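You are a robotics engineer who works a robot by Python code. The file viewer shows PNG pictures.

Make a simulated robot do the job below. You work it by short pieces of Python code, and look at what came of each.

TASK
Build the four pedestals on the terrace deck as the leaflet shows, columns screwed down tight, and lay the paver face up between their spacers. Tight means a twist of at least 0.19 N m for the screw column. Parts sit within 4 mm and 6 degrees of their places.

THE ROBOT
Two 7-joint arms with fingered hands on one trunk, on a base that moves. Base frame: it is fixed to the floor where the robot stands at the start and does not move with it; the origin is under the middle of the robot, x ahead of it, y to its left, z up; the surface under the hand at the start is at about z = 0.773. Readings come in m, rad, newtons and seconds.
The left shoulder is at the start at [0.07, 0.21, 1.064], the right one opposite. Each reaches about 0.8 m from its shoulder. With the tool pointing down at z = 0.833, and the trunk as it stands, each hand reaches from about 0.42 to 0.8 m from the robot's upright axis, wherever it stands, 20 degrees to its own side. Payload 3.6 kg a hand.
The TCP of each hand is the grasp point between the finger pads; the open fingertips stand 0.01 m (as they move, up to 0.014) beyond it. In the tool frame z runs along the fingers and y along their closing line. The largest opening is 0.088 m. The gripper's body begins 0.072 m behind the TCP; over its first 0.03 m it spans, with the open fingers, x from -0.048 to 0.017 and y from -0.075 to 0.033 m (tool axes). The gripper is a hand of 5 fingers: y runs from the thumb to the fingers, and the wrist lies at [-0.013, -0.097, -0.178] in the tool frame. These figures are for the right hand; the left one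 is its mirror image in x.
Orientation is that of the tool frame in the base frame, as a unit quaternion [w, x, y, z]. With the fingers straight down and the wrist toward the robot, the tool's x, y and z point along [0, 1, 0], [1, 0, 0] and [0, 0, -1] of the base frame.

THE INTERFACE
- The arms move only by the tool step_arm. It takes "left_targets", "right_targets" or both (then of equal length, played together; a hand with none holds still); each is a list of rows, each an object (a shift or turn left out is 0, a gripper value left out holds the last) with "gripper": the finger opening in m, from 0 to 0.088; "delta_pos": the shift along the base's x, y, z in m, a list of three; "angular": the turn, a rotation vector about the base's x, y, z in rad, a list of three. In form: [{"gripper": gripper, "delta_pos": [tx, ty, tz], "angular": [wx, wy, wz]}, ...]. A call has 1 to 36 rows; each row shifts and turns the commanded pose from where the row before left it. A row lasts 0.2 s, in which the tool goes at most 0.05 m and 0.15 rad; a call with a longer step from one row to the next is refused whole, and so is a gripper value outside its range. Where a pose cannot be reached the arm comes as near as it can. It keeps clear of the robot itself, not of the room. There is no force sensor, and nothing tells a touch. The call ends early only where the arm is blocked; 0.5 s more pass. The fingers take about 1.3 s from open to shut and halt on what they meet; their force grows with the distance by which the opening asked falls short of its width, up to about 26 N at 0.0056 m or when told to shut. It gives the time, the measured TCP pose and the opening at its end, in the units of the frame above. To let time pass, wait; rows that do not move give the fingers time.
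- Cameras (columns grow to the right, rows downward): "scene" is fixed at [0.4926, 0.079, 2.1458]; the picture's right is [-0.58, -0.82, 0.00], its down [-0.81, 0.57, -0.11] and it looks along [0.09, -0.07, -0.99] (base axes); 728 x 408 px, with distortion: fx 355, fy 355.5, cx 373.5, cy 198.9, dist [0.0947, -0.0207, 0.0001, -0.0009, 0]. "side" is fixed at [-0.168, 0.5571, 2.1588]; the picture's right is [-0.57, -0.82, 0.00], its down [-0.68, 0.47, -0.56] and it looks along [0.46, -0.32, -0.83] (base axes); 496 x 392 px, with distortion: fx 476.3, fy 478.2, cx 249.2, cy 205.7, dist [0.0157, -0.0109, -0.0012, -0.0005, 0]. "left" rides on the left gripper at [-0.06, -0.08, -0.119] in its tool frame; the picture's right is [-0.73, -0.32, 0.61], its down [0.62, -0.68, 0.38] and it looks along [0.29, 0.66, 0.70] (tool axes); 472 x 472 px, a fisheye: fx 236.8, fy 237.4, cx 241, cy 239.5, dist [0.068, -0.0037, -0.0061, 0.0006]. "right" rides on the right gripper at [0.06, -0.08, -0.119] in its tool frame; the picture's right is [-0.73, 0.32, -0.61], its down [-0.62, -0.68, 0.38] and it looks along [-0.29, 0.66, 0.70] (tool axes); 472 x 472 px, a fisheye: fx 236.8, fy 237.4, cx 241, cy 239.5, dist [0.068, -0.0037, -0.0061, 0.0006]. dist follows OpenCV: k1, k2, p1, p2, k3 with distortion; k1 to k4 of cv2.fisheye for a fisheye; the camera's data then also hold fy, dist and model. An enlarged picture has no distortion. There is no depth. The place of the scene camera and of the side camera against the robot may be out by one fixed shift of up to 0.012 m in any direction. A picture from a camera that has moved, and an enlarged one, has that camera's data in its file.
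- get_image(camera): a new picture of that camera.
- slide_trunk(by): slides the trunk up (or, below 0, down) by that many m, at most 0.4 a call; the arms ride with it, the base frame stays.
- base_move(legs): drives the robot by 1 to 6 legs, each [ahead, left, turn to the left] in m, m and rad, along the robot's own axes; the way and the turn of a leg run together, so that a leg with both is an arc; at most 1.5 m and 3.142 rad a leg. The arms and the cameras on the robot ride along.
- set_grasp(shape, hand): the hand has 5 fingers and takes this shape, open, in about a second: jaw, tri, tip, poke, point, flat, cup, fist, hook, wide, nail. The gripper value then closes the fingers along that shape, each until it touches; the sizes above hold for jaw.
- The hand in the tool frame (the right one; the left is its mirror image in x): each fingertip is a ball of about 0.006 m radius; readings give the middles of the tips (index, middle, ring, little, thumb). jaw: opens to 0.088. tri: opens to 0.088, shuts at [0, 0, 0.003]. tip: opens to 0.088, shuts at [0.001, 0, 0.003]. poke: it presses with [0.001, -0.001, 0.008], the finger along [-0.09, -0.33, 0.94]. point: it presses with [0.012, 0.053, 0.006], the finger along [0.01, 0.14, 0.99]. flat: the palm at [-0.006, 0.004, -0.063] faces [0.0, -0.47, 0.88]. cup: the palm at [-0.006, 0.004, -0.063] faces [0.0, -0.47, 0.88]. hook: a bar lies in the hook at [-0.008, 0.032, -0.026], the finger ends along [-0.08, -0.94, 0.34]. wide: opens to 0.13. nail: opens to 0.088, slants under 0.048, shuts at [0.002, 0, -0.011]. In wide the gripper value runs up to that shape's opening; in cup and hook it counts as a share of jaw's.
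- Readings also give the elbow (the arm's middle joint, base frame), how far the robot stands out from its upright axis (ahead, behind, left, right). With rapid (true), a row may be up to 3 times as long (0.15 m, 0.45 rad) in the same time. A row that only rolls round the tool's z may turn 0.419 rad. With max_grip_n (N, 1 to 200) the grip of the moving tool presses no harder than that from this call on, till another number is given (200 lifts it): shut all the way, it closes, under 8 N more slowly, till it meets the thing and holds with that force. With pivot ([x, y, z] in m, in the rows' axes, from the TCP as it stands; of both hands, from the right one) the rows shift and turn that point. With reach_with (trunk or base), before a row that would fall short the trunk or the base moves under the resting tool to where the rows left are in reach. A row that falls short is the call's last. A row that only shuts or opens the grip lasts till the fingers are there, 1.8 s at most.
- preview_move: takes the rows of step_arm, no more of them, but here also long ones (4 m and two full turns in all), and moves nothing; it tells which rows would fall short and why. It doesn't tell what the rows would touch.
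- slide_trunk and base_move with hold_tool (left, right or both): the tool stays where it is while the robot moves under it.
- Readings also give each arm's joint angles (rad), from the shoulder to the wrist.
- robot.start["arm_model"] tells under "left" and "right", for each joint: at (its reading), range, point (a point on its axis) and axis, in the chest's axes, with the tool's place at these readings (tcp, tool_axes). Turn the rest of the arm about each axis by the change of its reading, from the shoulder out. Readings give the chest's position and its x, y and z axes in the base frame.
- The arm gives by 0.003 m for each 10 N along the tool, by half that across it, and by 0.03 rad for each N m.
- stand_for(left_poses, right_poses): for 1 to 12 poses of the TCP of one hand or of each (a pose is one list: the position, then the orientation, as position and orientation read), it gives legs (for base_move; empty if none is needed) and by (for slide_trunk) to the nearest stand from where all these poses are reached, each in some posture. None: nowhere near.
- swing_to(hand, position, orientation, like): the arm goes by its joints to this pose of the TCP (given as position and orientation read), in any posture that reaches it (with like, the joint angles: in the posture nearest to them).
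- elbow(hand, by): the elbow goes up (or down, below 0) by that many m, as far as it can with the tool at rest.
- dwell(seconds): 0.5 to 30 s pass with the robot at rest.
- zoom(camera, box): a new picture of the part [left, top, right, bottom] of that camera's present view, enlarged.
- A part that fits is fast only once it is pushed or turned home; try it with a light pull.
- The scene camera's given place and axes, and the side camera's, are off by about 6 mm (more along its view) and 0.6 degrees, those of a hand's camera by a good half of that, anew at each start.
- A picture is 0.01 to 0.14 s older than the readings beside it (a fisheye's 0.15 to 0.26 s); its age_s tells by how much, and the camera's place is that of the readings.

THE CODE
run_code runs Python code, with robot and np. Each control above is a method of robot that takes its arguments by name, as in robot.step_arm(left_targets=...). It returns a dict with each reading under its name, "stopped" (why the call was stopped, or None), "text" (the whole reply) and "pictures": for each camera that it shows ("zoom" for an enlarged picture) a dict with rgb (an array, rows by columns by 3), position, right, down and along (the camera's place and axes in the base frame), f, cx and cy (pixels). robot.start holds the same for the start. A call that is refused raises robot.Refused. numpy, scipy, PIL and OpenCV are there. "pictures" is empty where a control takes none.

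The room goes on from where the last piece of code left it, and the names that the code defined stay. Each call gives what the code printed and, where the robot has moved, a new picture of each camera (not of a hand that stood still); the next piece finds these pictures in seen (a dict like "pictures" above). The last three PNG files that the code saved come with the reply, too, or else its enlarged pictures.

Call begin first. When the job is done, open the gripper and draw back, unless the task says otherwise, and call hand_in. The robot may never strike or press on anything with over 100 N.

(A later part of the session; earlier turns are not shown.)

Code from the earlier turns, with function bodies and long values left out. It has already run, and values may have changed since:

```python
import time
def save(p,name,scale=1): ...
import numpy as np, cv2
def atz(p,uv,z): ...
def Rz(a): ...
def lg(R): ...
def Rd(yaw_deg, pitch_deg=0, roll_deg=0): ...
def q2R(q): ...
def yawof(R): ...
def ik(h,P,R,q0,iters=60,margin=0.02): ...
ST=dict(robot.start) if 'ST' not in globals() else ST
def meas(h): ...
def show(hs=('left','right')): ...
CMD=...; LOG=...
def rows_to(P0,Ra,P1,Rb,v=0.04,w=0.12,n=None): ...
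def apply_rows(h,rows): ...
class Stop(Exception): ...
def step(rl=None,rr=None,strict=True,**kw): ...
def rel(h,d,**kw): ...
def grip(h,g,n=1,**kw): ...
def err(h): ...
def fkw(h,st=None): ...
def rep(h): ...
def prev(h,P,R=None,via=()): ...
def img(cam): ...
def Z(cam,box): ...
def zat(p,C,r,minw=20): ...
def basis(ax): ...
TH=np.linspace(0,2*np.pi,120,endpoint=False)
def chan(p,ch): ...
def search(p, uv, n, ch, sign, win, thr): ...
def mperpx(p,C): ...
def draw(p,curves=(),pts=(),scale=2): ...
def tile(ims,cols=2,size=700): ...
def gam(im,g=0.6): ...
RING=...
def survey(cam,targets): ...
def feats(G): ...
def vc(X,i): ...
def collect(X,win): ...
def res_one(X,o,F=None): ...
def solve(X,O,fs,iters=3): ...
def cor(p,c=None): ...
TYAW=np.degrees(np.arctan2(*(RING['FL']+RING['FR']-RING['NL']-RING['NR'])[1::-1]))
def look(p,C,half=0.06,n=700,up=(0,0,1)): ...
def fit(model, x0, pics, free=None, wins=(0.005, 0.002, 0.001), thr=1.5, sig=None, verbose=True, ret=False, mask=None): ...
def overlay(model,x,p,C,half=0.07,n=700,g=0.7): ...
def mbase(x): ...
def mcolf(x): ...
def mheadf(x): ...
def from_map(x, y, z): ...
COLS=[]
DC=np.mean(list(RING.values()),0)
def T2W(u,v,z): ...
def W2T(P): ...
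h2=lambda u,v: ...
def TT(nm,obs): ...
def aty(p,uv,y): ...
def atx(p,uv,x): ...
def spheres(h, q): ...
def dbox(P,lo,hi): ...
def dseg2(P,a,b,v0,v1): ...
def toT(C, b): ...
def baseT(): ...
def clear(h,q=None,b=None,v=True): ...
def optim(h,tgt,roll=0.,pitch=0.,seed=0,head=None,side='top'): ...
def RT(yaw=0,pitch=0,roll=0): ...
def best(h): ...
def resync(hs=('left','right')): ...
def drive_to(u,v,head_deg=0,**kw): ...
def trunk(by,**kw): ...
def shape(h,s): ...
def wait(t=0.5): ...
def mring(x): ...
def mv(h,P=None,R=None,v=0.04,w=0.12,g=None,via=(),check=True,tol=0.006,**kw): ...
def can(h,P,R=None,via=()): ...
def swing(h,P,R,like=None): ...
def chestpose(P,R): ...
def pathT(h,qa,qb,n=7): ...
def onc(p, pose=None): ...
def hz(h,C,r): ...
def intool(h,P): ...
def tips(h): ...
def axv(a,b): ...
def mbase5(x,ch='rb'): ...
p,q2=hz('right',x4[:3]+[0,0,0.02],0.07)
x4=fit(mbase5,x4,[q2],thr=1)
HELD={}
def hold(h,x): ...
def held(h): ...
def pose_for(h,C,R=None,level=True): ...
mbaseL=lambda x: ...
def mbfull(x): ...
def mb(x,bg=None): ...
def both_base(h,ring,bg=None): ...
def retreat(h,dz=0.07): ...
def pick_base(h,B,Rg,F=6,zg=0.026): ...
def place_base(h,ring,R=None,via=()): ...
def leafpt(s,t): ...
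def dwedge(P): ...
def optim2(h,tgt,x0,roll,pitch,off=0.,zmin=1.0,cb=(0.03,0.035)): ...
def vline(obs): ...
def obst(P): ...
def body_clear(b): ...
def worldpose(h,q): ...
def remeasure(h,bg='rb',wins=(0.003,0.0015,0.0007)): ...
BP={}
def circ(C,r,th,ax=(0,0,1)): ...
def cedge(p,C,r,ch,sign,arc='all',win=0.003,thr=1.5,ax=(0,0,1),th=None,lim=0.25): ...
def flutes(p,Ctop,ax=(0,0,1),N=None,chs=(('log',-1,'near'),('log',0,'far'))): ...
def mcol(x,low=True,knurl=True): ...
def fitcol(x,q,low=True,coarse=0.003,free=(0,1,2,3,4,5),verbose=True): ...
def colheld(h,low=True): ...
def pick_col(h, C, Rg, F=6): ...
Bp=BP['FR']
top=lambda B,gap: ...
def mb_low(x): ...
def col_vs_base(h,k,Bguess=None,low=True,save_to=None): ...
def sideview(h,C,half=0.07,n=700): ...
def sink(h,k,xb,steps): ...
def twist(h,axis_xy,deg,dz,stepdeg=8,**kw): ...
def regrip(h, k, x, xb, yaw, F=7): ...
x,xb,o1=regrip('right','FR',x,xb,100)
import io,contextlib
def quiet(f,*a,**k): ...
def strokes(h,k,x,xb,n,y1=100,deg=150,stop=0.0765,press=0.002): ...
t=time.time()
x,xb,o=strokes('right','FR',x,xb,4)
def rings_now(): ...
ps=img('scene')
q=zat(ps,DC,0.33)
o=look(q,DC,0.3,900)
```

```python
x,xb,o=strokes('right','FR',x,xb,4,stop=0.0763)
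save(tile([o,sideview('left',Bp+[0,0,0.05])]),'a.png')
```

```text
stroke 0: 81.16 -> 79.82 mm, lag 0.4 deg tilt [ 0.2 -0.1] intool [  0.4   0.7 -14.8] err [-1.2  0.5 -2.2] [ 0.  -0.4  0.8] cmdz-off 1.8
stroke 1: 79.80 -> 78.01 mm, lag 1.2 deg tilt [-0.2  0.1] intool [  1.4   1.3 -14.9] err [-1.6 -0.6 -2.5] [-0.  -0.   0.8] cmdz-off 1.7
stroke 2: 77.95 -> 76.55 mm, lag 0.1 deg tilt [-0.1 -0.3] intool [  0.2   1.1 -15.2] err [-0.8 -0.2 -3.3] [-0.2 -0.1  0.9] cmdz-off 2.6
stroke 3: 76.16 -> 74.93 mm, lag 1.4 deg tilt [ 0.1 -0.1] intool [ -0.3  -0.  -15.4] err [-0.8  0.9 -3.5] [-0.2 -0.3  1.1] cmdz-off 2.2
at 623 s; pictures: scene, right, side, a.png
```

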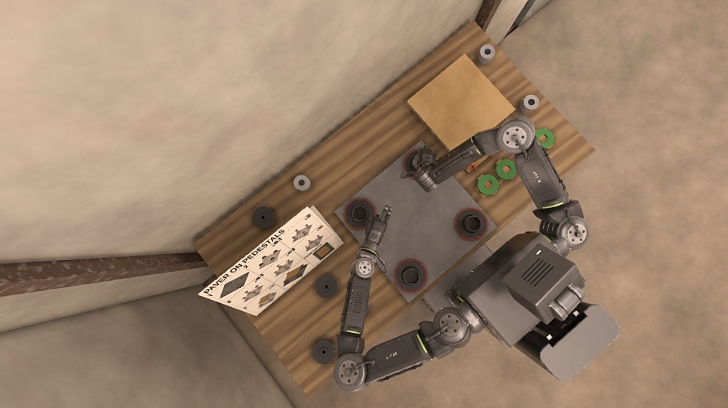

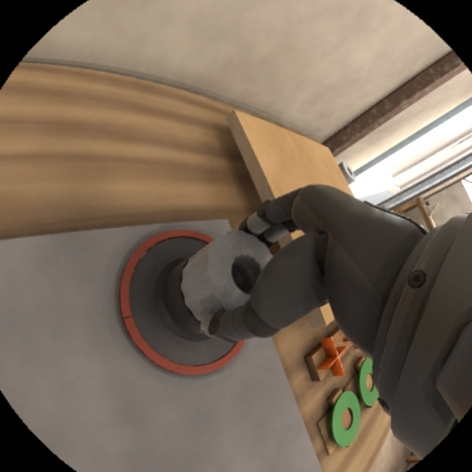

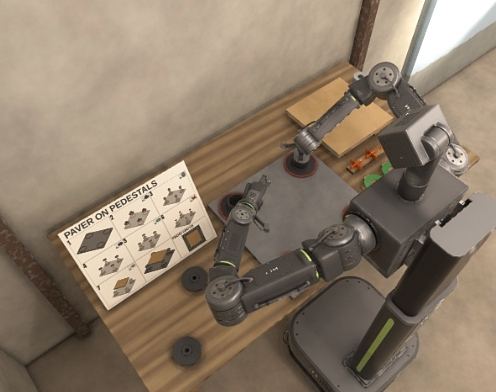

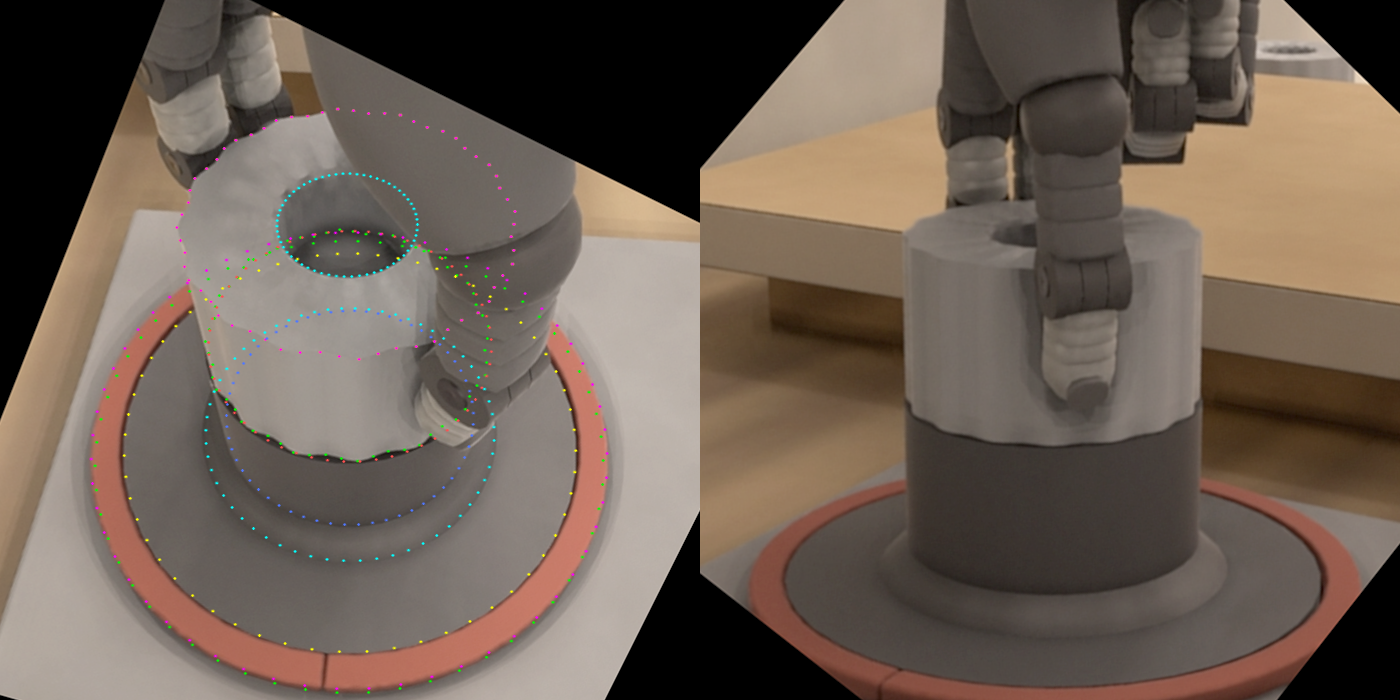

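```python
for h_,P_,R_,st in LOG[-75::4]:
    print(h_,st['clock'],st['robot x, y, heading'],st['chest position'],np.round((np.array(st[h_+'_position'])-P_)*1000,1),round(yawof(q2R(st[h_+'_orientation']))-yawof(R_),2),round(yawof(R_)),st[h_+'_joint angles'][5])
print(ST['text'])
```

```text
right 304.6 [0.1306, -0.1765, 0.079] [0.131, -0.1758, 1.0959] [ 0.  -0.2 -1.3] -0.2 14 -0.677
left 323.0 [0.1306, -0.1765, 0.079] [0.1315, -0.1749, 1.1] [ 1.  -0.  -1.2] -0.2 -56 -0.194
right 341.5 [0.1306, -0.1765, 0.079] [0.1315, -0.1744, 1.1026] [ 0.2 -0.9  1. ] -0.17 94 -0.894
right 372.2 [0.1306, -0.1765, 0.079] [0.1323, -0.176, 1.1011] [-1.7  0.6 -1.6] -0.26 -46 -1.415
right 383.9 [0.1306, -0.1765, 0.079] [0.1306, -0.1758, 1.1026] [ 0.1 -1.1 -1.4] 0.06 104 -1.016
right 402.4 [0.1306, -0.1765, 0.079] [0.1317, -0.1757, 1.1011] [-1.3 -0.4 -1.3] 0.14 -46 -1.393
right 417.3 [0.1306, -0.1765, 0.079] [0.1313, -0.1759, 1.0971] [-1.5 -0.8 -0.5] -0.05 104 -1.014
right 434.1 [0.1306, -0.1765, 0.079] [0.1315, -0.1754, 1.101] [-0.7 -1.1 -0. ] 0.4 104 -1.016
right 448.0 [0.1306, -0.1765, 0.079] [0.1318, -0.1751, 1.1015] [-0.6 -0.7 -0.2] 0.76 -46 -1.415
right 463.2 [0.1306, -0.1765, 0.079] [0.1323, -0.1752, 1.1032] [-1.6 -1.7 -1.5] 0.17 104 -1.007
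right 480.3 [0.1306, -0.1765, 0.079] [0.1318, -0.1757, 1.1002] [-1.4 -0.7 -3. ] 0.25 -46 -1.417
right 492.4 [0.1306, -0.1765, 0.079] [0.1311, -0.1766, 1.1045] [-2.2 -1.9 -1. ] 0.29 104 -1.016
right 517.7 [0.1306, -0.1765, 0.079] [0.1311, -0.176, 1.1022] [-0.3 -0.6 -2.7] 0.51 -46 -1.393
right 532.7 [0.1306, -0.1765, 0.079] [0.1323, -0.1767, 1.1093] [-0.6 -0.1 -1.2] 0.4 104 -1.011
right 549.9 [0.1306, -0.1765, 0.079] [0.1318, -0.1754, 1.1135] [-1.6 -1.4 -1.4] 0.64 104 -1.002
right 564.7 [0.1306, -0.1765, 0.079] [0.1311, -0.1754, 1.1127] [-1.6 -0.7 -2.5] 0.76 -46 -1.415
right 580.0 [0.1306, -0.1765, 0.079] [0.1311, -0.1756, 1.121] [-1.   0.4 -3.6] 0.87 104 -1.002
right 597.1 [0.1306, -0.1765, 0.079] [0.1317, -0.1746, 1.12] [-3.  -0.2 -3. ] 0.87 -46 -1.417
right 609.0 [0.1306, -0.1765, 0.079] [0.1311, -0.1757, 1.1167] [-1.4 -1.3 -2.7] 0.64 104 -0.983
clock: 618.4
left_position: [0.5466, 0.0083, 0.8991]
left_orientation: [0.286, 0.911, 0.281, 0.09]
left_grip_width: 0.0816
left_shape: tri
left_fingertips: [[-0.0069, 0.0477, 0.0031], [0.0071, 0.0492, 0.0044], [0.0212, -0.0064, -0.0468], [0.0297, -0.0072, -0.0518], [-0.0001, -0.0494, 0.0007]]
left_joint angles: [1.084, 1.374, -1.504, 2.194, 2.562, -0.185, -1.374]
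left_elbow: [0.2381, 0.3401, 1.0798]
right_position: [0.6492, -0.237, 0.8383]
right_orientation: [0.003, 0.922, 0.387, 0.002]
right_grip_width: 0.0508
right_shape: tri
right_fingertips: [[0.0086, 0.031, 0.0037], [-0.0083, 0.0313, 0.0042], [-0.0219, -0.0044, -0.0549], [-0.0311, -0.0041, -0.0592], [0.0007, -0.0333, 0.0023]]
right_joint angles: [1.845, 0.267, -2.231, 1.799, 1.234, -1.417, 2.443]
right_elbow: [0.5159, -0.4151, 1.1833]
trunk travel left (down, up): [-0.656, 0.284]
robot x, y, heading: [0.1306, -0.1765, 0.079]
stands out: [0.555, 0.267, 0.573, 0.336]
chest position: [0.131, -0.1756, 1.1168]
chest axes: [[0.9968, 0.0803, -0.0011], [-0.0803, 0.9968, -0.0007], [0.001, 0.0008, 1.0]]
at 623 s; pictures: none, as the robot has not moved
```

```python
def polyphase(p,C,r,ch,sg,arc,Ns,win=0.0006):
    th=np.linspace(0,2*np.pi,720,endpoint=False)
    t_,m,n,mpp=cedge(p,C,r,ch,sg,arc,win,thr=0.5,th=th,lim=0.0)
    P=atz(p,m,C[2])-C; T_=np.arctan2(P[:,1],P[:,0]); R_=np.hypot(P[:,0],P[:,1]); out=[]
    for n_ in Ns:
        A=np.c_[np.ones_like(T_),np.cos(T_),np.sin(T_),np.cos(2*T_),np.sin(2*T_),np.cos(n_*T_),np.sin(n_*T_)]; w=np.ones(len(T_))
        for it in range(6):
            c=np.linalg.lstsq(A*w[:,None],R_*w,rcond=None)[0]; w=1/(1+((A@c-R_)/0.00015)**2)
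        out.append((n_,np.hypot(c[5],c[6])*1000,np.degrees(np.arctan2(c[6],c[5])/n_),len(T_)))
    return out
p,qb=hz('right',xb+[0,0,0.0],0.06)
o=polyphase(qb,xb+[0,0,0.004],0.0547,'log',-1,'all',range(16,73,4)); print(np.round(o,3))
print(np.round(polyphase(q2,x4[:3]+[0,0,0.004],0.0547,'rb',1,'all',range(16,73,4),0.0012),3))
save(gam(qb,0.5),'a.png',2)
```

```text
[[ 16.      0.007  -2.694 412.   ]
 [ 20.      0.005  -2.386 412.   ]
 [ 24.      0.004  -7.183 412.   ]
 [ 28.      0.002   2.233 412.   ]
 [ 32.      0.008  -0.324 412.   ]
 [ 36.      0.001   3.595 412.   ]
 [ 40.      0.048   4.083 412.   ]
 [ 44.      0.012   3.828 412.   ]
 [ 48.      0.009   3.392 412.   ]
 [ 52.      0.001  -0.473 412.   ]
 [ 56.      0.003   2.404 412.   ]
 [ 60.      0.004  -0.936 412.   ]
 [ 64.      0.     -2.058 412.   ]
 [ 68.      0.001  -2.124 412.   ]
 [ 72.      0.002   0.872 412.   ]]
[[ 16.      0.022   7.926 332.   ]
 [ 20.      0.021   4.822 332.   ]
 [ 24.      0.015  -1.522 332.   ]
 [ 28.      0.005  -3.169 332.   ]
 [ 32.      0.005  -2.701 332.   ]
 [ 36.      0.021  -0.269 332.   ]
 [ 40.      0.059  -0.602 332.   ]
 [ 44.      0.021  -2.624 332.   ]
 [ 48.      0.004   2.313 332.   ]
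 [ 52.      0.014  -2.402 332.   ]
 [ 56.      0.001  -3.124 332.   ]
 [ 60.      0.009   2.193 332.   ]
 [ 64.      0.005   2.126 332.   ]
 [ 68.      0.01   -0.3   332.   ]
 [ 72.      0.007   0.851 332.   ]]
at 625 s; pictures: a.png
```

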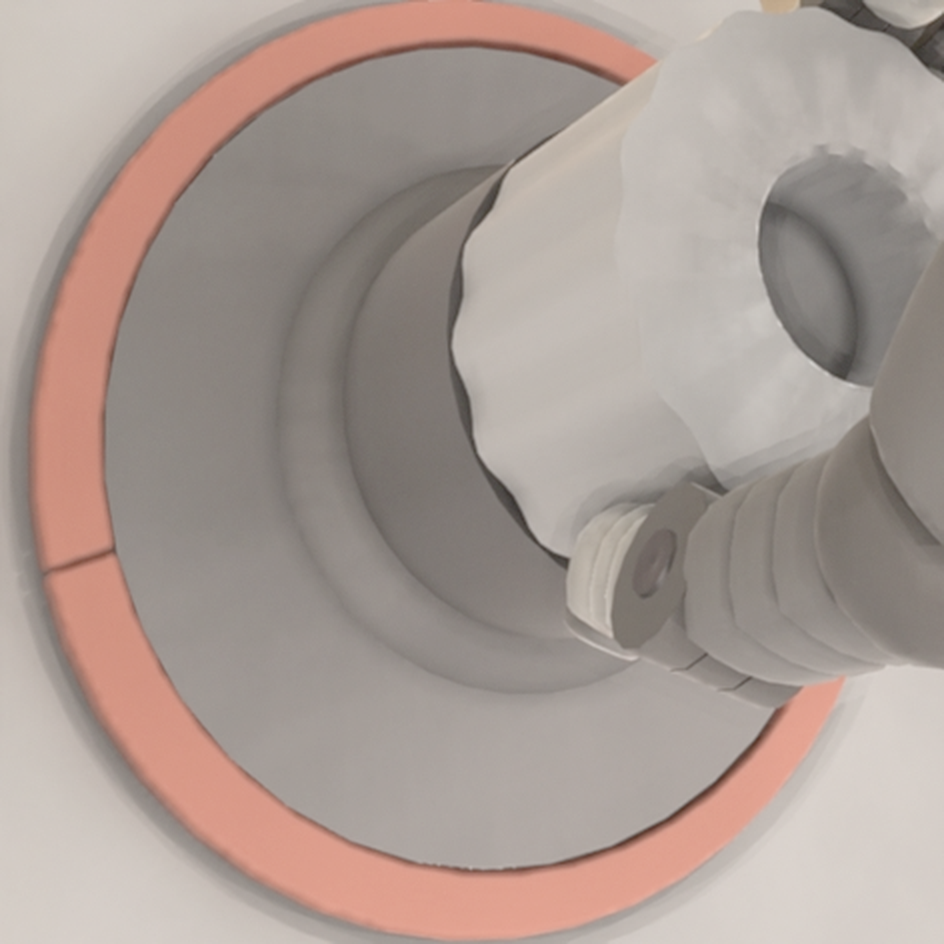

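```python
def state(h,k,xb):
    x,xb,o=quiet(col_vs_base,h,k,xb,low=False)
    p,qb=hz(h,xb,0.06)
    pp=polyphase(qb,xb+[0,0,0.004],0.0547,'log',-1,'all',[40])[0]
    ye=np.degrees(lg(best(h)[1]@CMD[h][1].T))[2]
    ft=np.array(ST[h+'_fingertips'])
    print('yaw %.1f yerr %.2f | col ph %.1f base ph %.1f (amp %.3f) | z %.2f press %.1f intool'%(yawof(CMD[h][1]),ye,(np.degrees(x[5]*100)+ye)%22.5,(pp[2]+ye)%9,pp[1],(x[2]-xb[2])*1000,-(xb[2]-RING[k][2])*1000),(HELD[h][0]*1000).round(1),'ftx',(ft[[0,1,4],0]*1000).round(1),'tilt',np.degrees(x[3:5]*10).round(1))
    return x,xb,o
grip('right',0.078,1); resync(['right'])
x,xb,o=quiet(col_vs_base,'right','FR',BP['FR'],low=False)
x,xb,o=quiet(regrip,'right','FR',x,xb,70)
grip('right',0.0,3,max_grip_n=15)
x,xb,o=state('right','FR',xb)
rel('right',[0,0,-0.003],check=False); wait()
x,xb,o=state('right','FR',xb)
for i in range(6):
    twist('right',xb,-7,-0.00007); wait(); x,xb,o=state('right','FR',xb)
save(tile([o,sideview('left',Bp+[0,0,0.05])]),'a.png')
```

```text
yaw 74.4 yerr -0.09 | col ph 12.7 base ph 4.9 (amp 0.049) | z 75.72 press -0.0 intool [ -0.5   0.8 -13.6] ftx [ 8.3 -7.8 -0.4] tilt [-0.1 -0.6]
yaw 74.4 yerr -0.22 | col ph 12.5 base ph 4.8 (amp 0.059) | z 75.61 press 2.3 intool [ -0.3   0.8 -14.2] ftx [ 8.3 -7.8  0.4] tilt [ 0.  -0.5]
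yaw 67.4 yerr 0.17 | col ph 6.9 base ph 0.4 (amp 0.054) | z 75.51 press 2.2 intool [ -0.4   0.7 -14.3] ftx [ 8.3 -7.8  1.2] tilt [-0.1 -0.4]
yaw 60.4 yerr 0.12 | col ph 21.4 base ph 1.7 (amp 0.058) | z 75.62 press 2.2 intool [ -0.    0.4 -14.5] ftx [ 8.3 -9.1  1.1] tilt [-0.2 -0.6]
yaw 53.4 yerr 0.32 | col ph 15.8 base ph 4.5 (amp 0.058) | z 75.37 press 2.1 intool [ -0.5   0.3 -14.4] ftx [ 8.6 -7.  -0.5] tilt [-0.3 -0.5]
yaw 46.4 yerr 0.15 | col ph 7.0 base ph 5.4 (amp 0.051) | z 75.60 press 2.3 intool [ -0.1   0.2 -14.4] ftx [ 8.6 -8.5  1.7] tilt [-0.3 -0.2]
yaw 39.4 yerr 0.16 | col ph 1.2 base ph 8.2 (amp 0.060) | z 75.54 press 2.2 intool [ -0.3   0.3 -14.5] ftx [ 8.4 -7.5  0.8] tilt [-0.3 -0.2]
yaw 32.4 yerr -0.00 | col ph 17.5 base ph 1.7 (amp 0.050) | z 75.65 press 2.3 intool [ -0.8   0.4 -14.6] ftx [ 8.4 -7.5 -0.2] tilt [-0.3 -0. ]
at 696 s; pictures: scene, right, side, a.png
```

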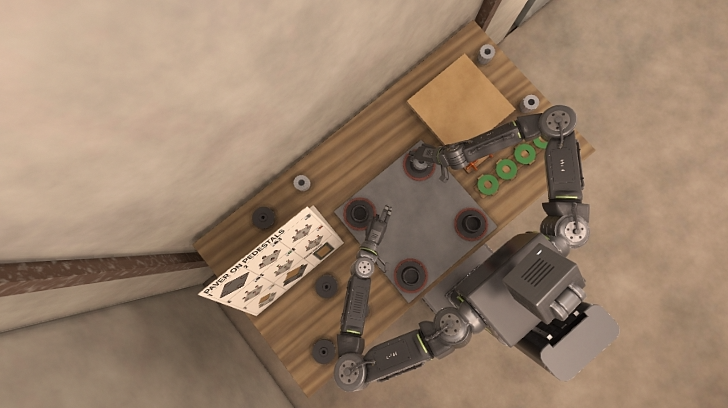

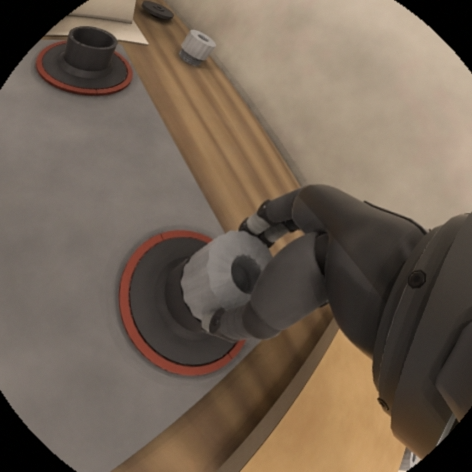

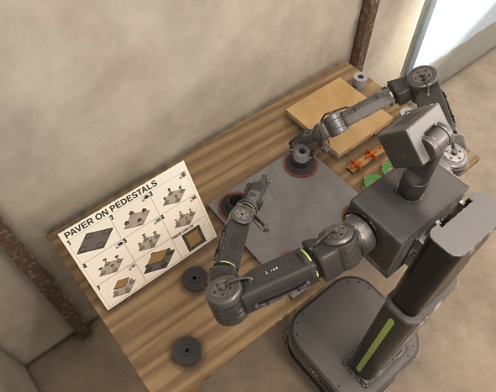

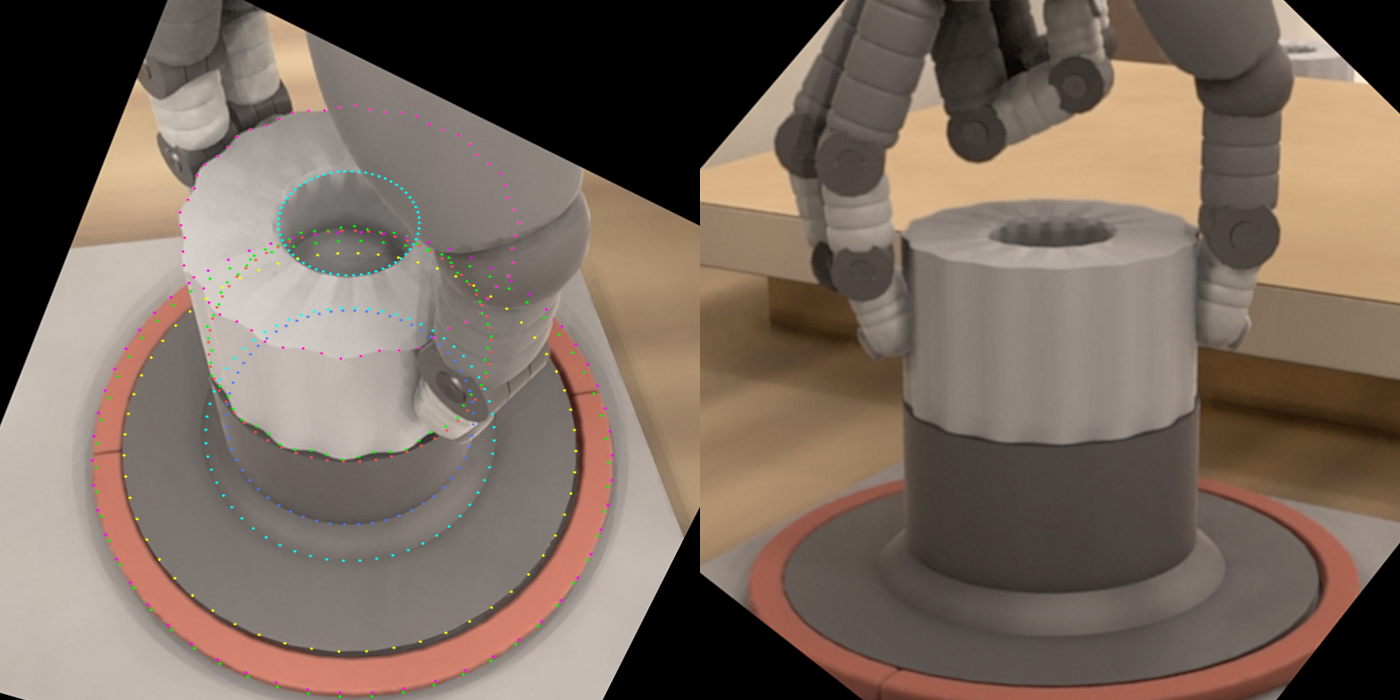

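```python
grip('right',0.0,3,max_grip_n=26)
rel('right',[0,0,-0.006],v=0.002,check=False,tol=0.015); wait()
x,xb,o=state('right','FR',xb)
for i in range(6):
    twist('right',xb,-3.5,0); wait(); x,xb,o=state('right','FR',xb)
rep('right')
save(tile([o,sideview('left',Bp+[0,0,0.05])]),'a.png')
```

```text
yaw 32.4 yerr -0.18 | col ph 15.1 base ph 0.4 (amp 0.056) | z 75.57 press 7.3 intool [ -1.4   0.5 -15.6] ftx [ 7.9 -8.8  1.3] tilt [-0.2 -0.1]
yaw 28.9 yerr 0.05 | col ph 15.5 base ph 8.3 (amp 0.059) | z 75.35 press 6.8 intool [ -1.5  -0.1 -15.9] ftx [ 8.3 -7.2 -1.9] tilt [-0.1 -0. ]
yaw 25.4 yerr 0.30 | col ph 10.4 base ph 8.0 (amp 0.058) | z 75.35 press 6.9 intool [ -0.9  -0.1 -15.7] ftx [ 6.9 -8.2  0.2] tilt [-0.1 -0.1]
yaw 21.9 yerr 0.38 | col ph 7.6 base ph 6.9 (amp 0.058) | z 75.49 press 7.0 intool [ -1.4   0.1 -15.8] ftx [ 7.6 -8.5 -0.9] tilt [-0.  -0.3]
yaw 18.4 yerr 0.44 | col ph 5.1 base ph 5.7 (amp 0.057) | z 75.53 press 6.9 intool [ -1.5   0.2 -16. ] ftx [ 7.9 -8.5 -0.9] tilt [-0.2  0.1]
yaw 14.9 yerr 0.65 | col ph 0.9 base ph 3.4 (amp 0.041) | z 75.60 press 6.9 intool [ -1.2   0.  -16. ] ftx [ 7.9 -8.5  0.1] tilt [-0.2 -0.1]
yaw 11.4 yerr 0.50 | col ph 20.4 base ph 0.8 (amp 0.040) | z 75.39 press 6.7 intool [ -1.5   0.1 -16. ] ftx [ 7.9 -8.5  0.1] tilt [-0.2 -0.3]
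right cmd [ 0.6481 -0.2366  0.8328] yaw 11.4 err mm [0.2 0.9 5.3] deg [-0.25  0.06  0.51] fk-cmd [-0.5  1.2  7.1] grip 0.0422 q [ 1.6   0.69 -1.95  2.    0.75 -1.08  1.49] chestz 1.1206
at 741 s; pictures: scene, right, side, a.png
```

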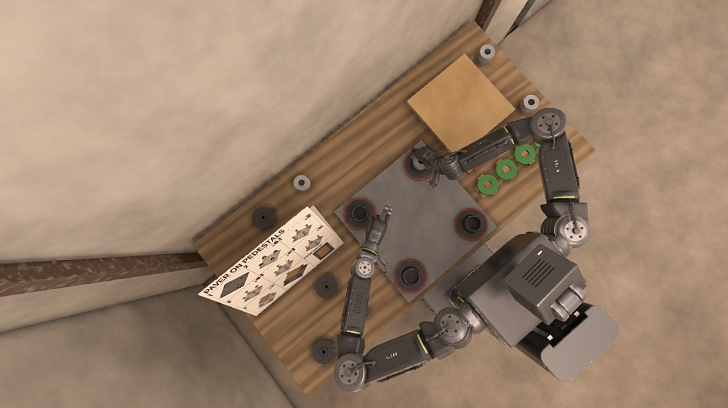

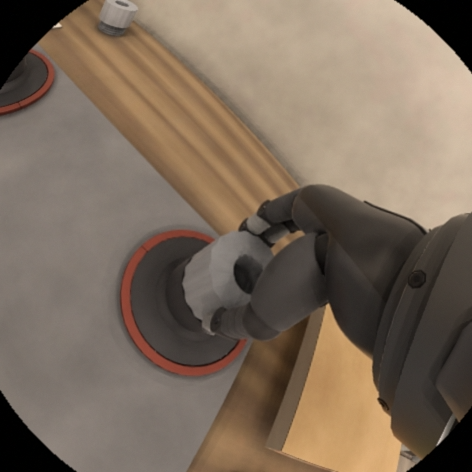

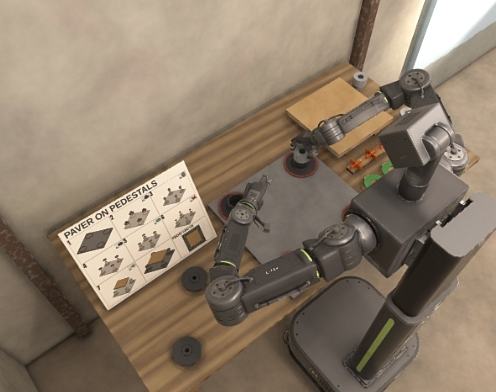

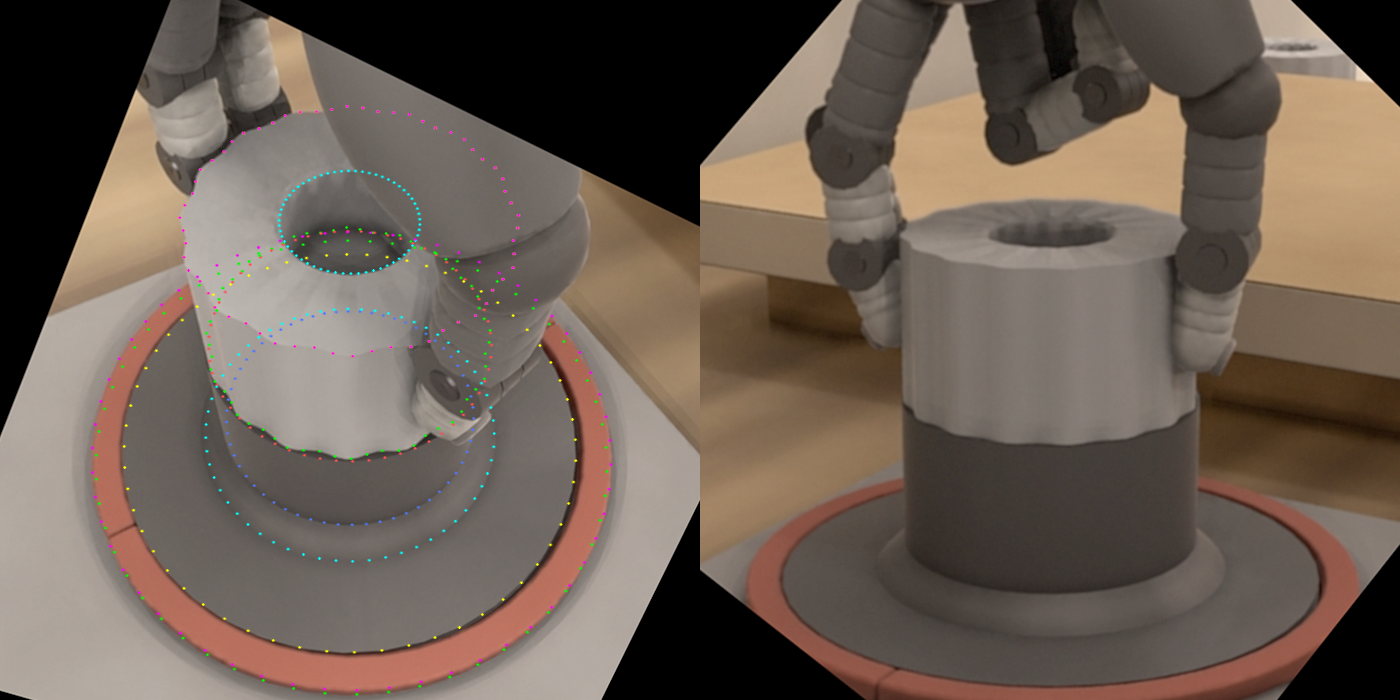

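```python
for i in range(2):
    twist('right',xb,-3.5,0); wait(); x,xb,o=state('right','FR',xb)
def camyaw(h,k):
    # yaw of the hand camera against the deck, from two or more rings in the wide picture
    p=onc(img(h)); ks=[kk for kk in RING if (RING[kk]-p['position'])@p['along']/np.linalg.norm(RING[kk]-p['position'])>0.45]
    def model(y):
        F=[]
        for kk in ks: F+=mring(RING[k]+Rz(y[3]*10)@(RING[kk]-RING[k])+y[:3])
        return F
    y=fit(model,[0,0,xb[2]-RING[k][2],0],[p],thr=4,wins=(0.006,0.003,0.002),verbose=False); return ks,-np.degrees(y[3]*10)
a=camyaw('right','FR'); ya=yawof(best('right')[1])
rel('right',[0,0,0.0065],v=0.002,check=False,tol=0.015); grip('right',0.0,2,max_grip_n=5); grip('right',0.08,2); wait()
x,xb,o=state('right','FR',xb); b_=camyaw('right','FR'); yb=yawof(best('right')[1])
print(a,b_,'torque by camera %.2f, by readings %.2f'%(np.radians(a[1]-b_[1])/0.03,np.radians(ya-yb)/0.03))
save(tile([o,sideview('left',Bp+[0,0,0.05])]),'a.png')
```

```text
yaw 7.9 yerr 0.40 | col ph 16.0 base ph 5.7 (amp 0.046) | z 75.01 press 6.2 intool [ -0.9   0.2 -16.1] ftx [ 7.2 -5.8  0.9] tilt [-0.1 -0.3]
yaw 4.4 yerr 0.43 | col ph 12.3 base ph 2.2 (amp 0.051) | z 75.15 press 6.5 intool [ -1.4   0.3 -16. ] ftx [ 7.2 -8.4  0.5] tilt [-0.2 -0. ]
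yaw 4.4 yerr -0.10 | col ph 11.5 base ph 1.4 (amp 0.047) | z 74.98 press -0.1 intool [ -1.4   0.8 -15.9] ftx [ 8.2 -8.1  0.4] tilt [-0.1  0. ]
(['FR'], np.float64(-0.0)) (['FR'], np.float64(-0.0)) torque by camera 0.00, by readings 0.31
at 769 s; pictures: scene, right, side, a.png
```

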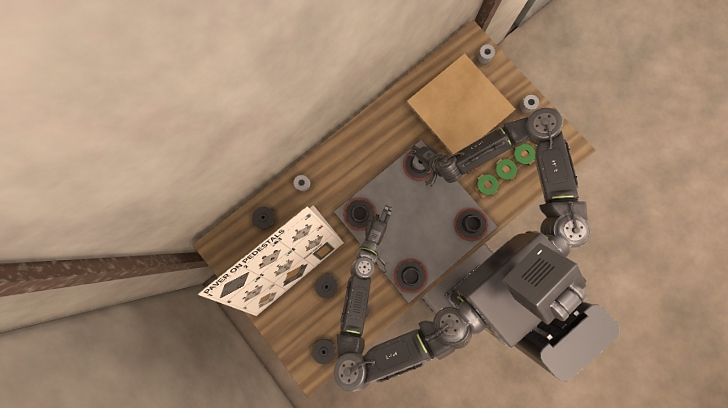

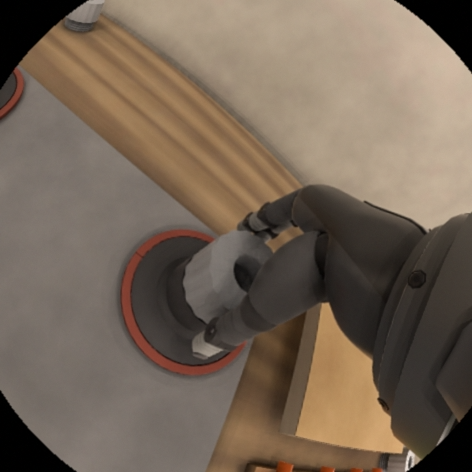

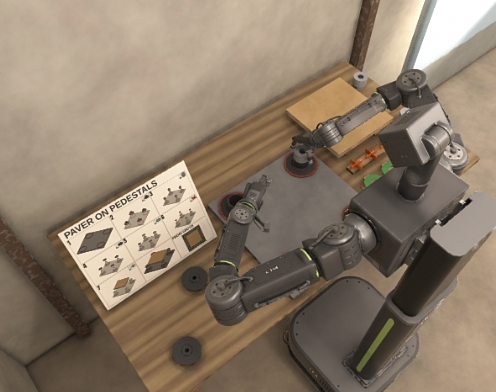

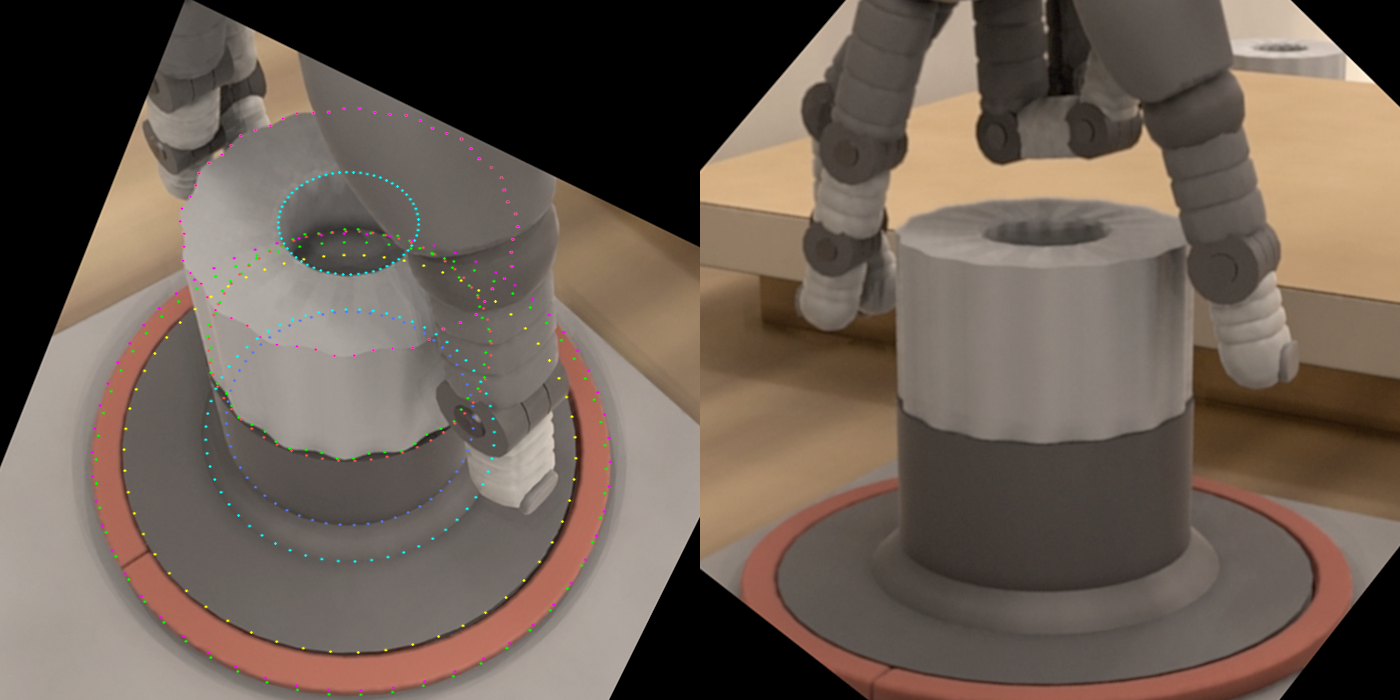

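```python
def tighten(h,k,x,xb,yaw=60,press=0.0115,nsteps=4,sd=8,do_regrip=True):
    if do_regrip: x,xb,o=quiet(regrip,h,k,x,xb,yaw)
    grip(h,0.0,3,max_grip_n=26)
    x,xb,o=state(h,k,xb)
    off=xb[2]-RING[k][2]
    rel(h,[0,0,-press+off],v=0.002,check=False,tol=0.02); wait()
    x,xb,o=state(h,k,xb+[0,0,-press*0.75])
    for i in range(nsteps):
        twist(h,xb,-sd,0); wait(); x,xb,o=state(h,k,xb)
    up=RING[k][2]-xb[2]
    rel(h,[0,0,up],v=0.002,check=False,tol=0.02); grip(h,0.0,2,max_grip_n=5); grip(h,0.08,2); wait()
    x,xb,o=state(h,k,xb+[0,0,up])
    return x,xb,o
x,xb,o=tighten('right','FR',x,xb,60,nsteps=5,sd=4)
save(tile([o,sideview('left',Bp+[0,0,0.05])]),'a.png')
```

```text
yaw 64.4 yerr -0.15 | col ph 11.0 base ph 4.0 (amp 0.064) | z 74.85 press 0.0 intool [  0.7   0.6 -12.7] ftx [ 5.8 -6.9  0.7] tilt [-0.3 -0.5]
yaw 64.4 yerr 0.02 | col ph 13.7 base ph 3.8 (amp 0.061) | z 74.87 press 9.4 intool [ -0.2  -0.6 -14.8] ftx [ 7.3 -7.1 -1.2] tilt [ 0.2 -0.4]
yaw 60.4 yerr 0.18 | col ph 13.5 base ph 3.5 (amp 0.059) | z 74.97 press 9.3 intool [ -1.4  -0.3 -15. ] ftx [ 7.6 -7.1 -3.8] tilt [ 0.5 -0.3]
yaw 56.4 yerr 0.53 | col ph 13.0 base ph 2.9 (amp 0.060) | z 74.92 press 9.0 intool [ -2.2  -0.1 -15.3] ftx [ 7.6 -6.4 -6.3] tilt [ 0.1 -0.2]
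yaw 52.4 yerr 0.37 | col ph 12.1 base ph 1.8 (amp 0.061) | z 74.95 press 8.8 intool [ -3.   -0.  -15.5] ftx [ 8.8 -6.5 -8.3] tilt [0.3 0. ]
yaw 48.4 yerr 0.72 | col ph 10.7 base ph 0.7 (amp 0.058) | z 75.05 press 8.6 intool [ -3.6   0.1 -15.8] ftx [  9.2  -6.5 -11. ] tilt [0.2 0. ]
yaw 44.4 yerr 0.83 | col ph 6.8 base ph 8.4 (amp 0.055) | z 74.95 press 8.7 intool [ -3.5   0.1 -15.6] ftx [  9.2  -6.5 -11.7] tilt [ 0.3 -0.1]
yaw 44.4 yerr 0.03 | col ph 3.5 base ph 5.6 (amp 0.053) | z 74.77 press -0.2 intool [ -1.2   0.3 -15.7] ftx [ 6.8 -6.6 -0.8] tilt [-0.1 -0.2]
at 841 s; pictures: scene, right, side, a.png
```

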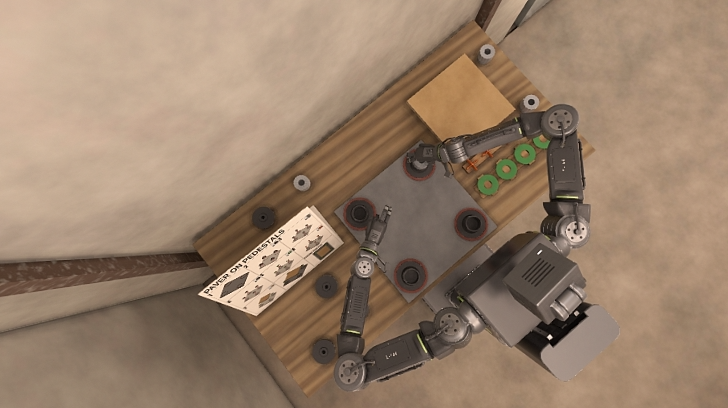

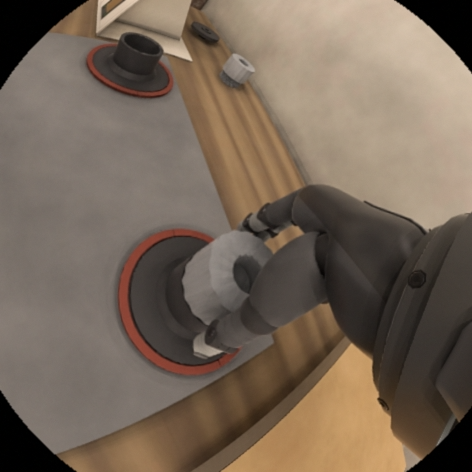

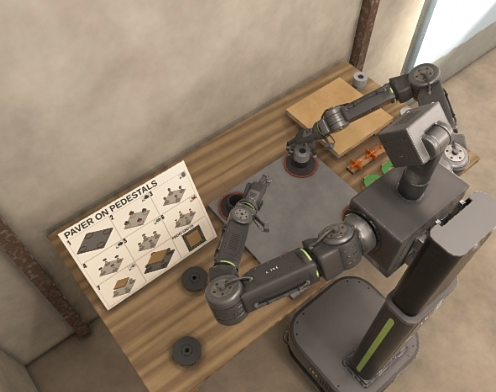

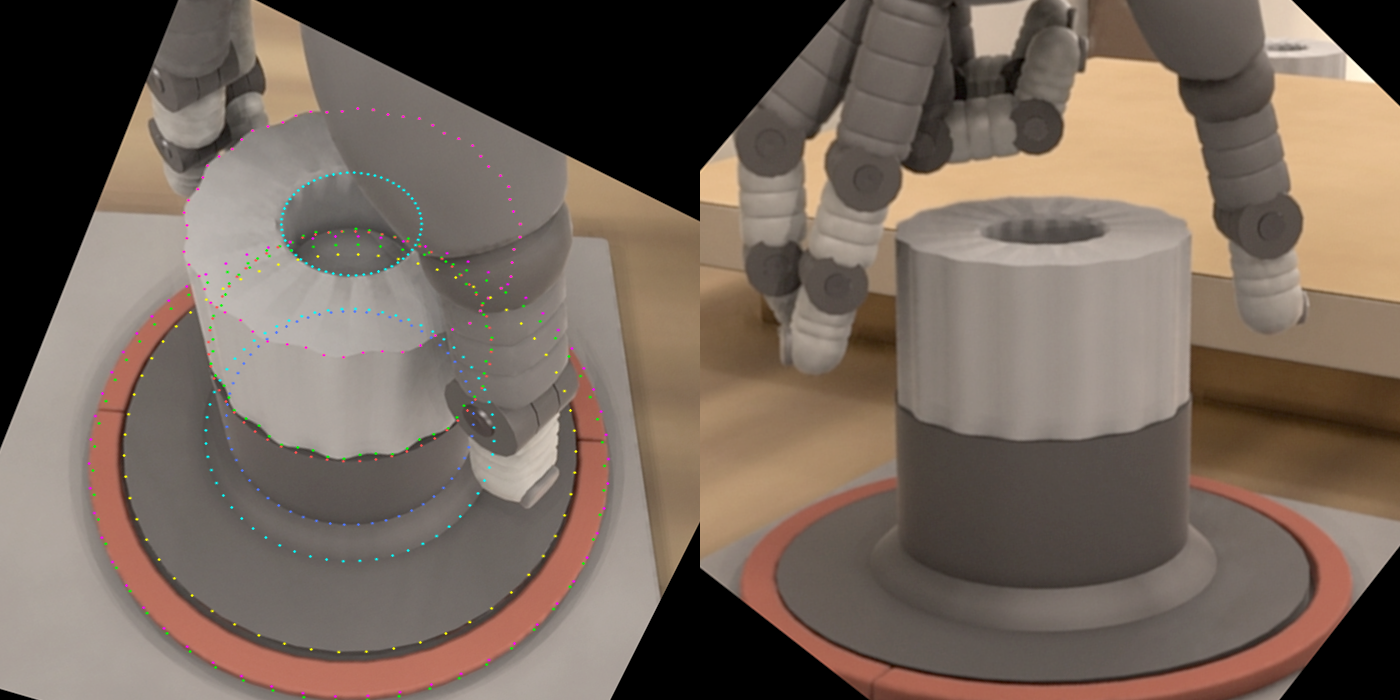

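```python
rel('right',[0,0,0.07],v=0.02,tol=0.01); resync()
b=baseT()
mv('left',T2W(b[0]+0.42,b[1]+0.24,b[3]-0.06),RT(-10,5),via=[(CMD['left'][0]+[0,0,0.07],None)]); rep('left')
mv('right',T2W(b[0]+0.47,b[1]-0.15,0.97),RT(30)); rep('right')
C=COLS[0][:3].copy()
bb=np.array([-0.31,0.24,np.radians(15),1.10]); print(body_clear(bb),clear('left',b=bb),clear('right',b=bb))
for yaw in (45,60,75):
    q_,e=ik('right',Rz(-bb[2])@(W2T(C)+[0,0,0.04]-[bb[0],bb[1],bb[3]]),Rd(yaw-15),[1.6,0.4,-1.9,1.0,1.8,-0.8,0]); print(yaw,e,q_.round(2),[clear('right',q_,bb+[0,0,0,dz])['leaf'] for dz in (0,0.06,0.12)])
```

```text
left cmd [0.5314 0.0961 1.0618] yaw -5.6 err mm [ 0.4 -0.9  1. ] deg [-0.17 -0.1   0.14] fk-cmd [-1.1 -0.   0.5] grip 0.0816 q [ 1.98  1.36 -1.53  2.38  1.39 -1.33  0.9 ] chestz 1.1156
right cmd [ 0.6113 -0.2889  0.97  ] yaw 34.4 err mm [3.3 0.4 0.6] deg [ 0.26 -0.01  0.04] fk-cmd [3.6 0.6 1.8] grip 0.0794 q [ 2.04  1.01 -1.97  2.18  1.34 -0.92  0.76] chestz 1.1072
(np.float64(0.08682619635317612), np.float64(0.09394575315905143)) {'leaf': (0.156, 'tips'), 'wall': (0.391, 'fing'), 'lwall': (0.263, 'elbow'), 'post': (0.384, 'fing')} {'leaf': (0.005, 'tips'), 'wall': (0.227, 'fing'), 'lwall': (0.819, 'fing'), 'post': (0.561, 'fing')}
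45 7.214461019921443e-06 [ 1.53  0.55 -1.93  1.1   1.71 -0.57  0.01] [(0.023, 'cam'), (0.023, 'cam'), (0.028, 'cam')]
60 2.8870650274451548e-05 [ 1.43  0.52 -1.74  0.94  1.94 -0.72 -0.55] [(0.05, 'cam'), (0.05, 'cam'), (0.053, 'cam')]
75 4.0245701911104086e-06 [ 1.37  0.43 -1.6   0.7   2.09 -0.94 -1.  ] [(0.077, 'cam'), (0.077, 'cam'), (0.08, 'cam')]
at 850 s; pictures: scene, right, left, side
```

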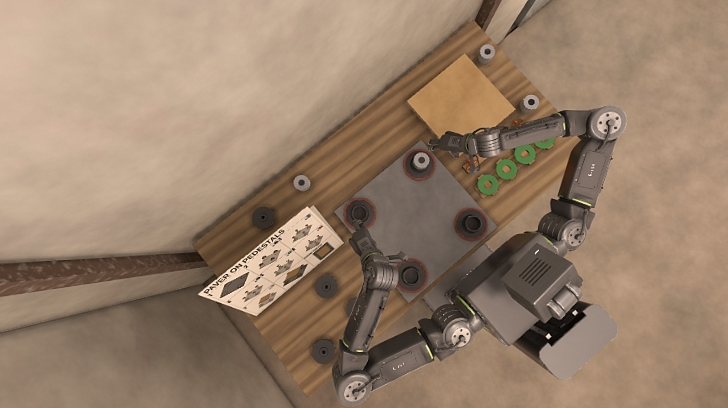

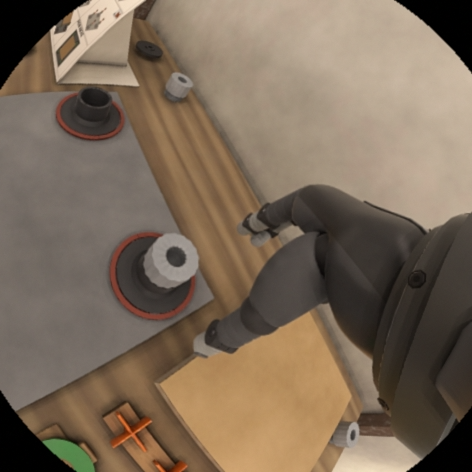

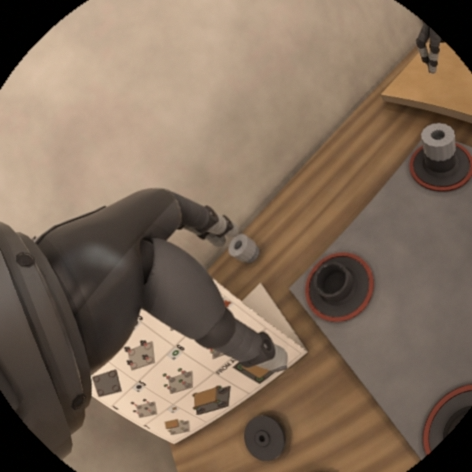

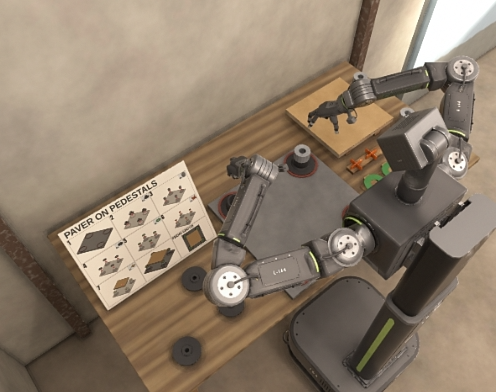

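```python
def safe_drive(u,v,hd,minc=0.04,zlow=0.89):
    b0=baseT(); b1=np.array([u,v,np.radians(hd),b0[3]])
    for t in np.linspace(0,1,11):
        b=b0+(b1-b0)*t
        for h in ('left','right'):
            c=clear(h,b=b); m=min(x[0] for x in c.values()); C_,r_,nm=spheres(h,ST[h+'_joint angles']); P_=toT(C_,b); lo=(P_[:,2]-r_)[P_[:,0]>-0.33]
            if (m<minc and t>0) or (len(lo) and lo.min()<zlow): print(h,t,c,lo.min()); raise Stop('drive not clear')
        if t>0 and min(body_clear(b))<0.045: print(t,body_clear(b)); raise Stop('body')
    return drive_to(u,v,hd)
b=baseT()
mv('right',T2W(b[0]+0.46,b[1]-0.27,0.97),RT(30)); rep('right')
safe_drive(-0.31,0.24,15)
Rg=RT(62); Ct=W2T(C)
print(can('right',C+[0,0,0.04],Rg,via=[(T2W(Ct[0]-0.02,Ct[1]-0.12,0.92),Rg),(C+[0,0,0.10],Rg)]))
mv('right',T2W(Ct[0]-0.02,Ct[1]-0.12,0.90),Rg,v=0.03); rep('right'); print(clear('right'))
mv('right',C+[0,0,0.095],Rg,v=0.02); wait(); rep('right'); print(clear('right'))
```

```text
right cmd [ 0.6113 -0.4102  0.97  ] yaw 34.4 err mm [ 1.9 -0.7  1.8] deg [0.05 0.1  0.04] fk-cmd [0.6 0.1 2.1] grip 0.0794 q [ 2.07  1.38 -1.94  2.13  1.56 -1.    0.26] chestz 1.0986
base now [-0.312   0.2417] head 15.12 z 1.0994
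True
right cmd [0.8379 0.0581 0.9   ] yaw 66.4 err mm [ 2.7  1.5 -3.1] deg [-0.11  0.02 -0.07] fk-cmd [ 3.2 -0.1 -2.2] grip 0.0794 q [ 1.68  0.88 -1.84  1.23  2.07 -0.88 -0.65] chestz 1.0965
{'leaf': (0.144, 'fing'), 'wall': (0.05, 'fing'), 'lwall': (0.9, 'fing'), 'post': (0.6, 'fing')}
right cmd [0.8486 0.1793 0.8575] yaw 66.4 err mm [ 0.3  2.4 -2.6] deg [-0.11  0.02 -0.07] fk-cmd [-1.3  1.8 -1.7] grip 0.0794 q [ 1.57  0.55 -1.82  1.    2.03 -0.78 -0.55] chestz 1.0982
{'leaf': (0.051, 'cam'), 'wall': (0.034, 'fing'), 'lwall': (0.778, 'fing'), 'post': (0.476, 'fing')}
at 865 s; pictures: scene, right, left, side
```

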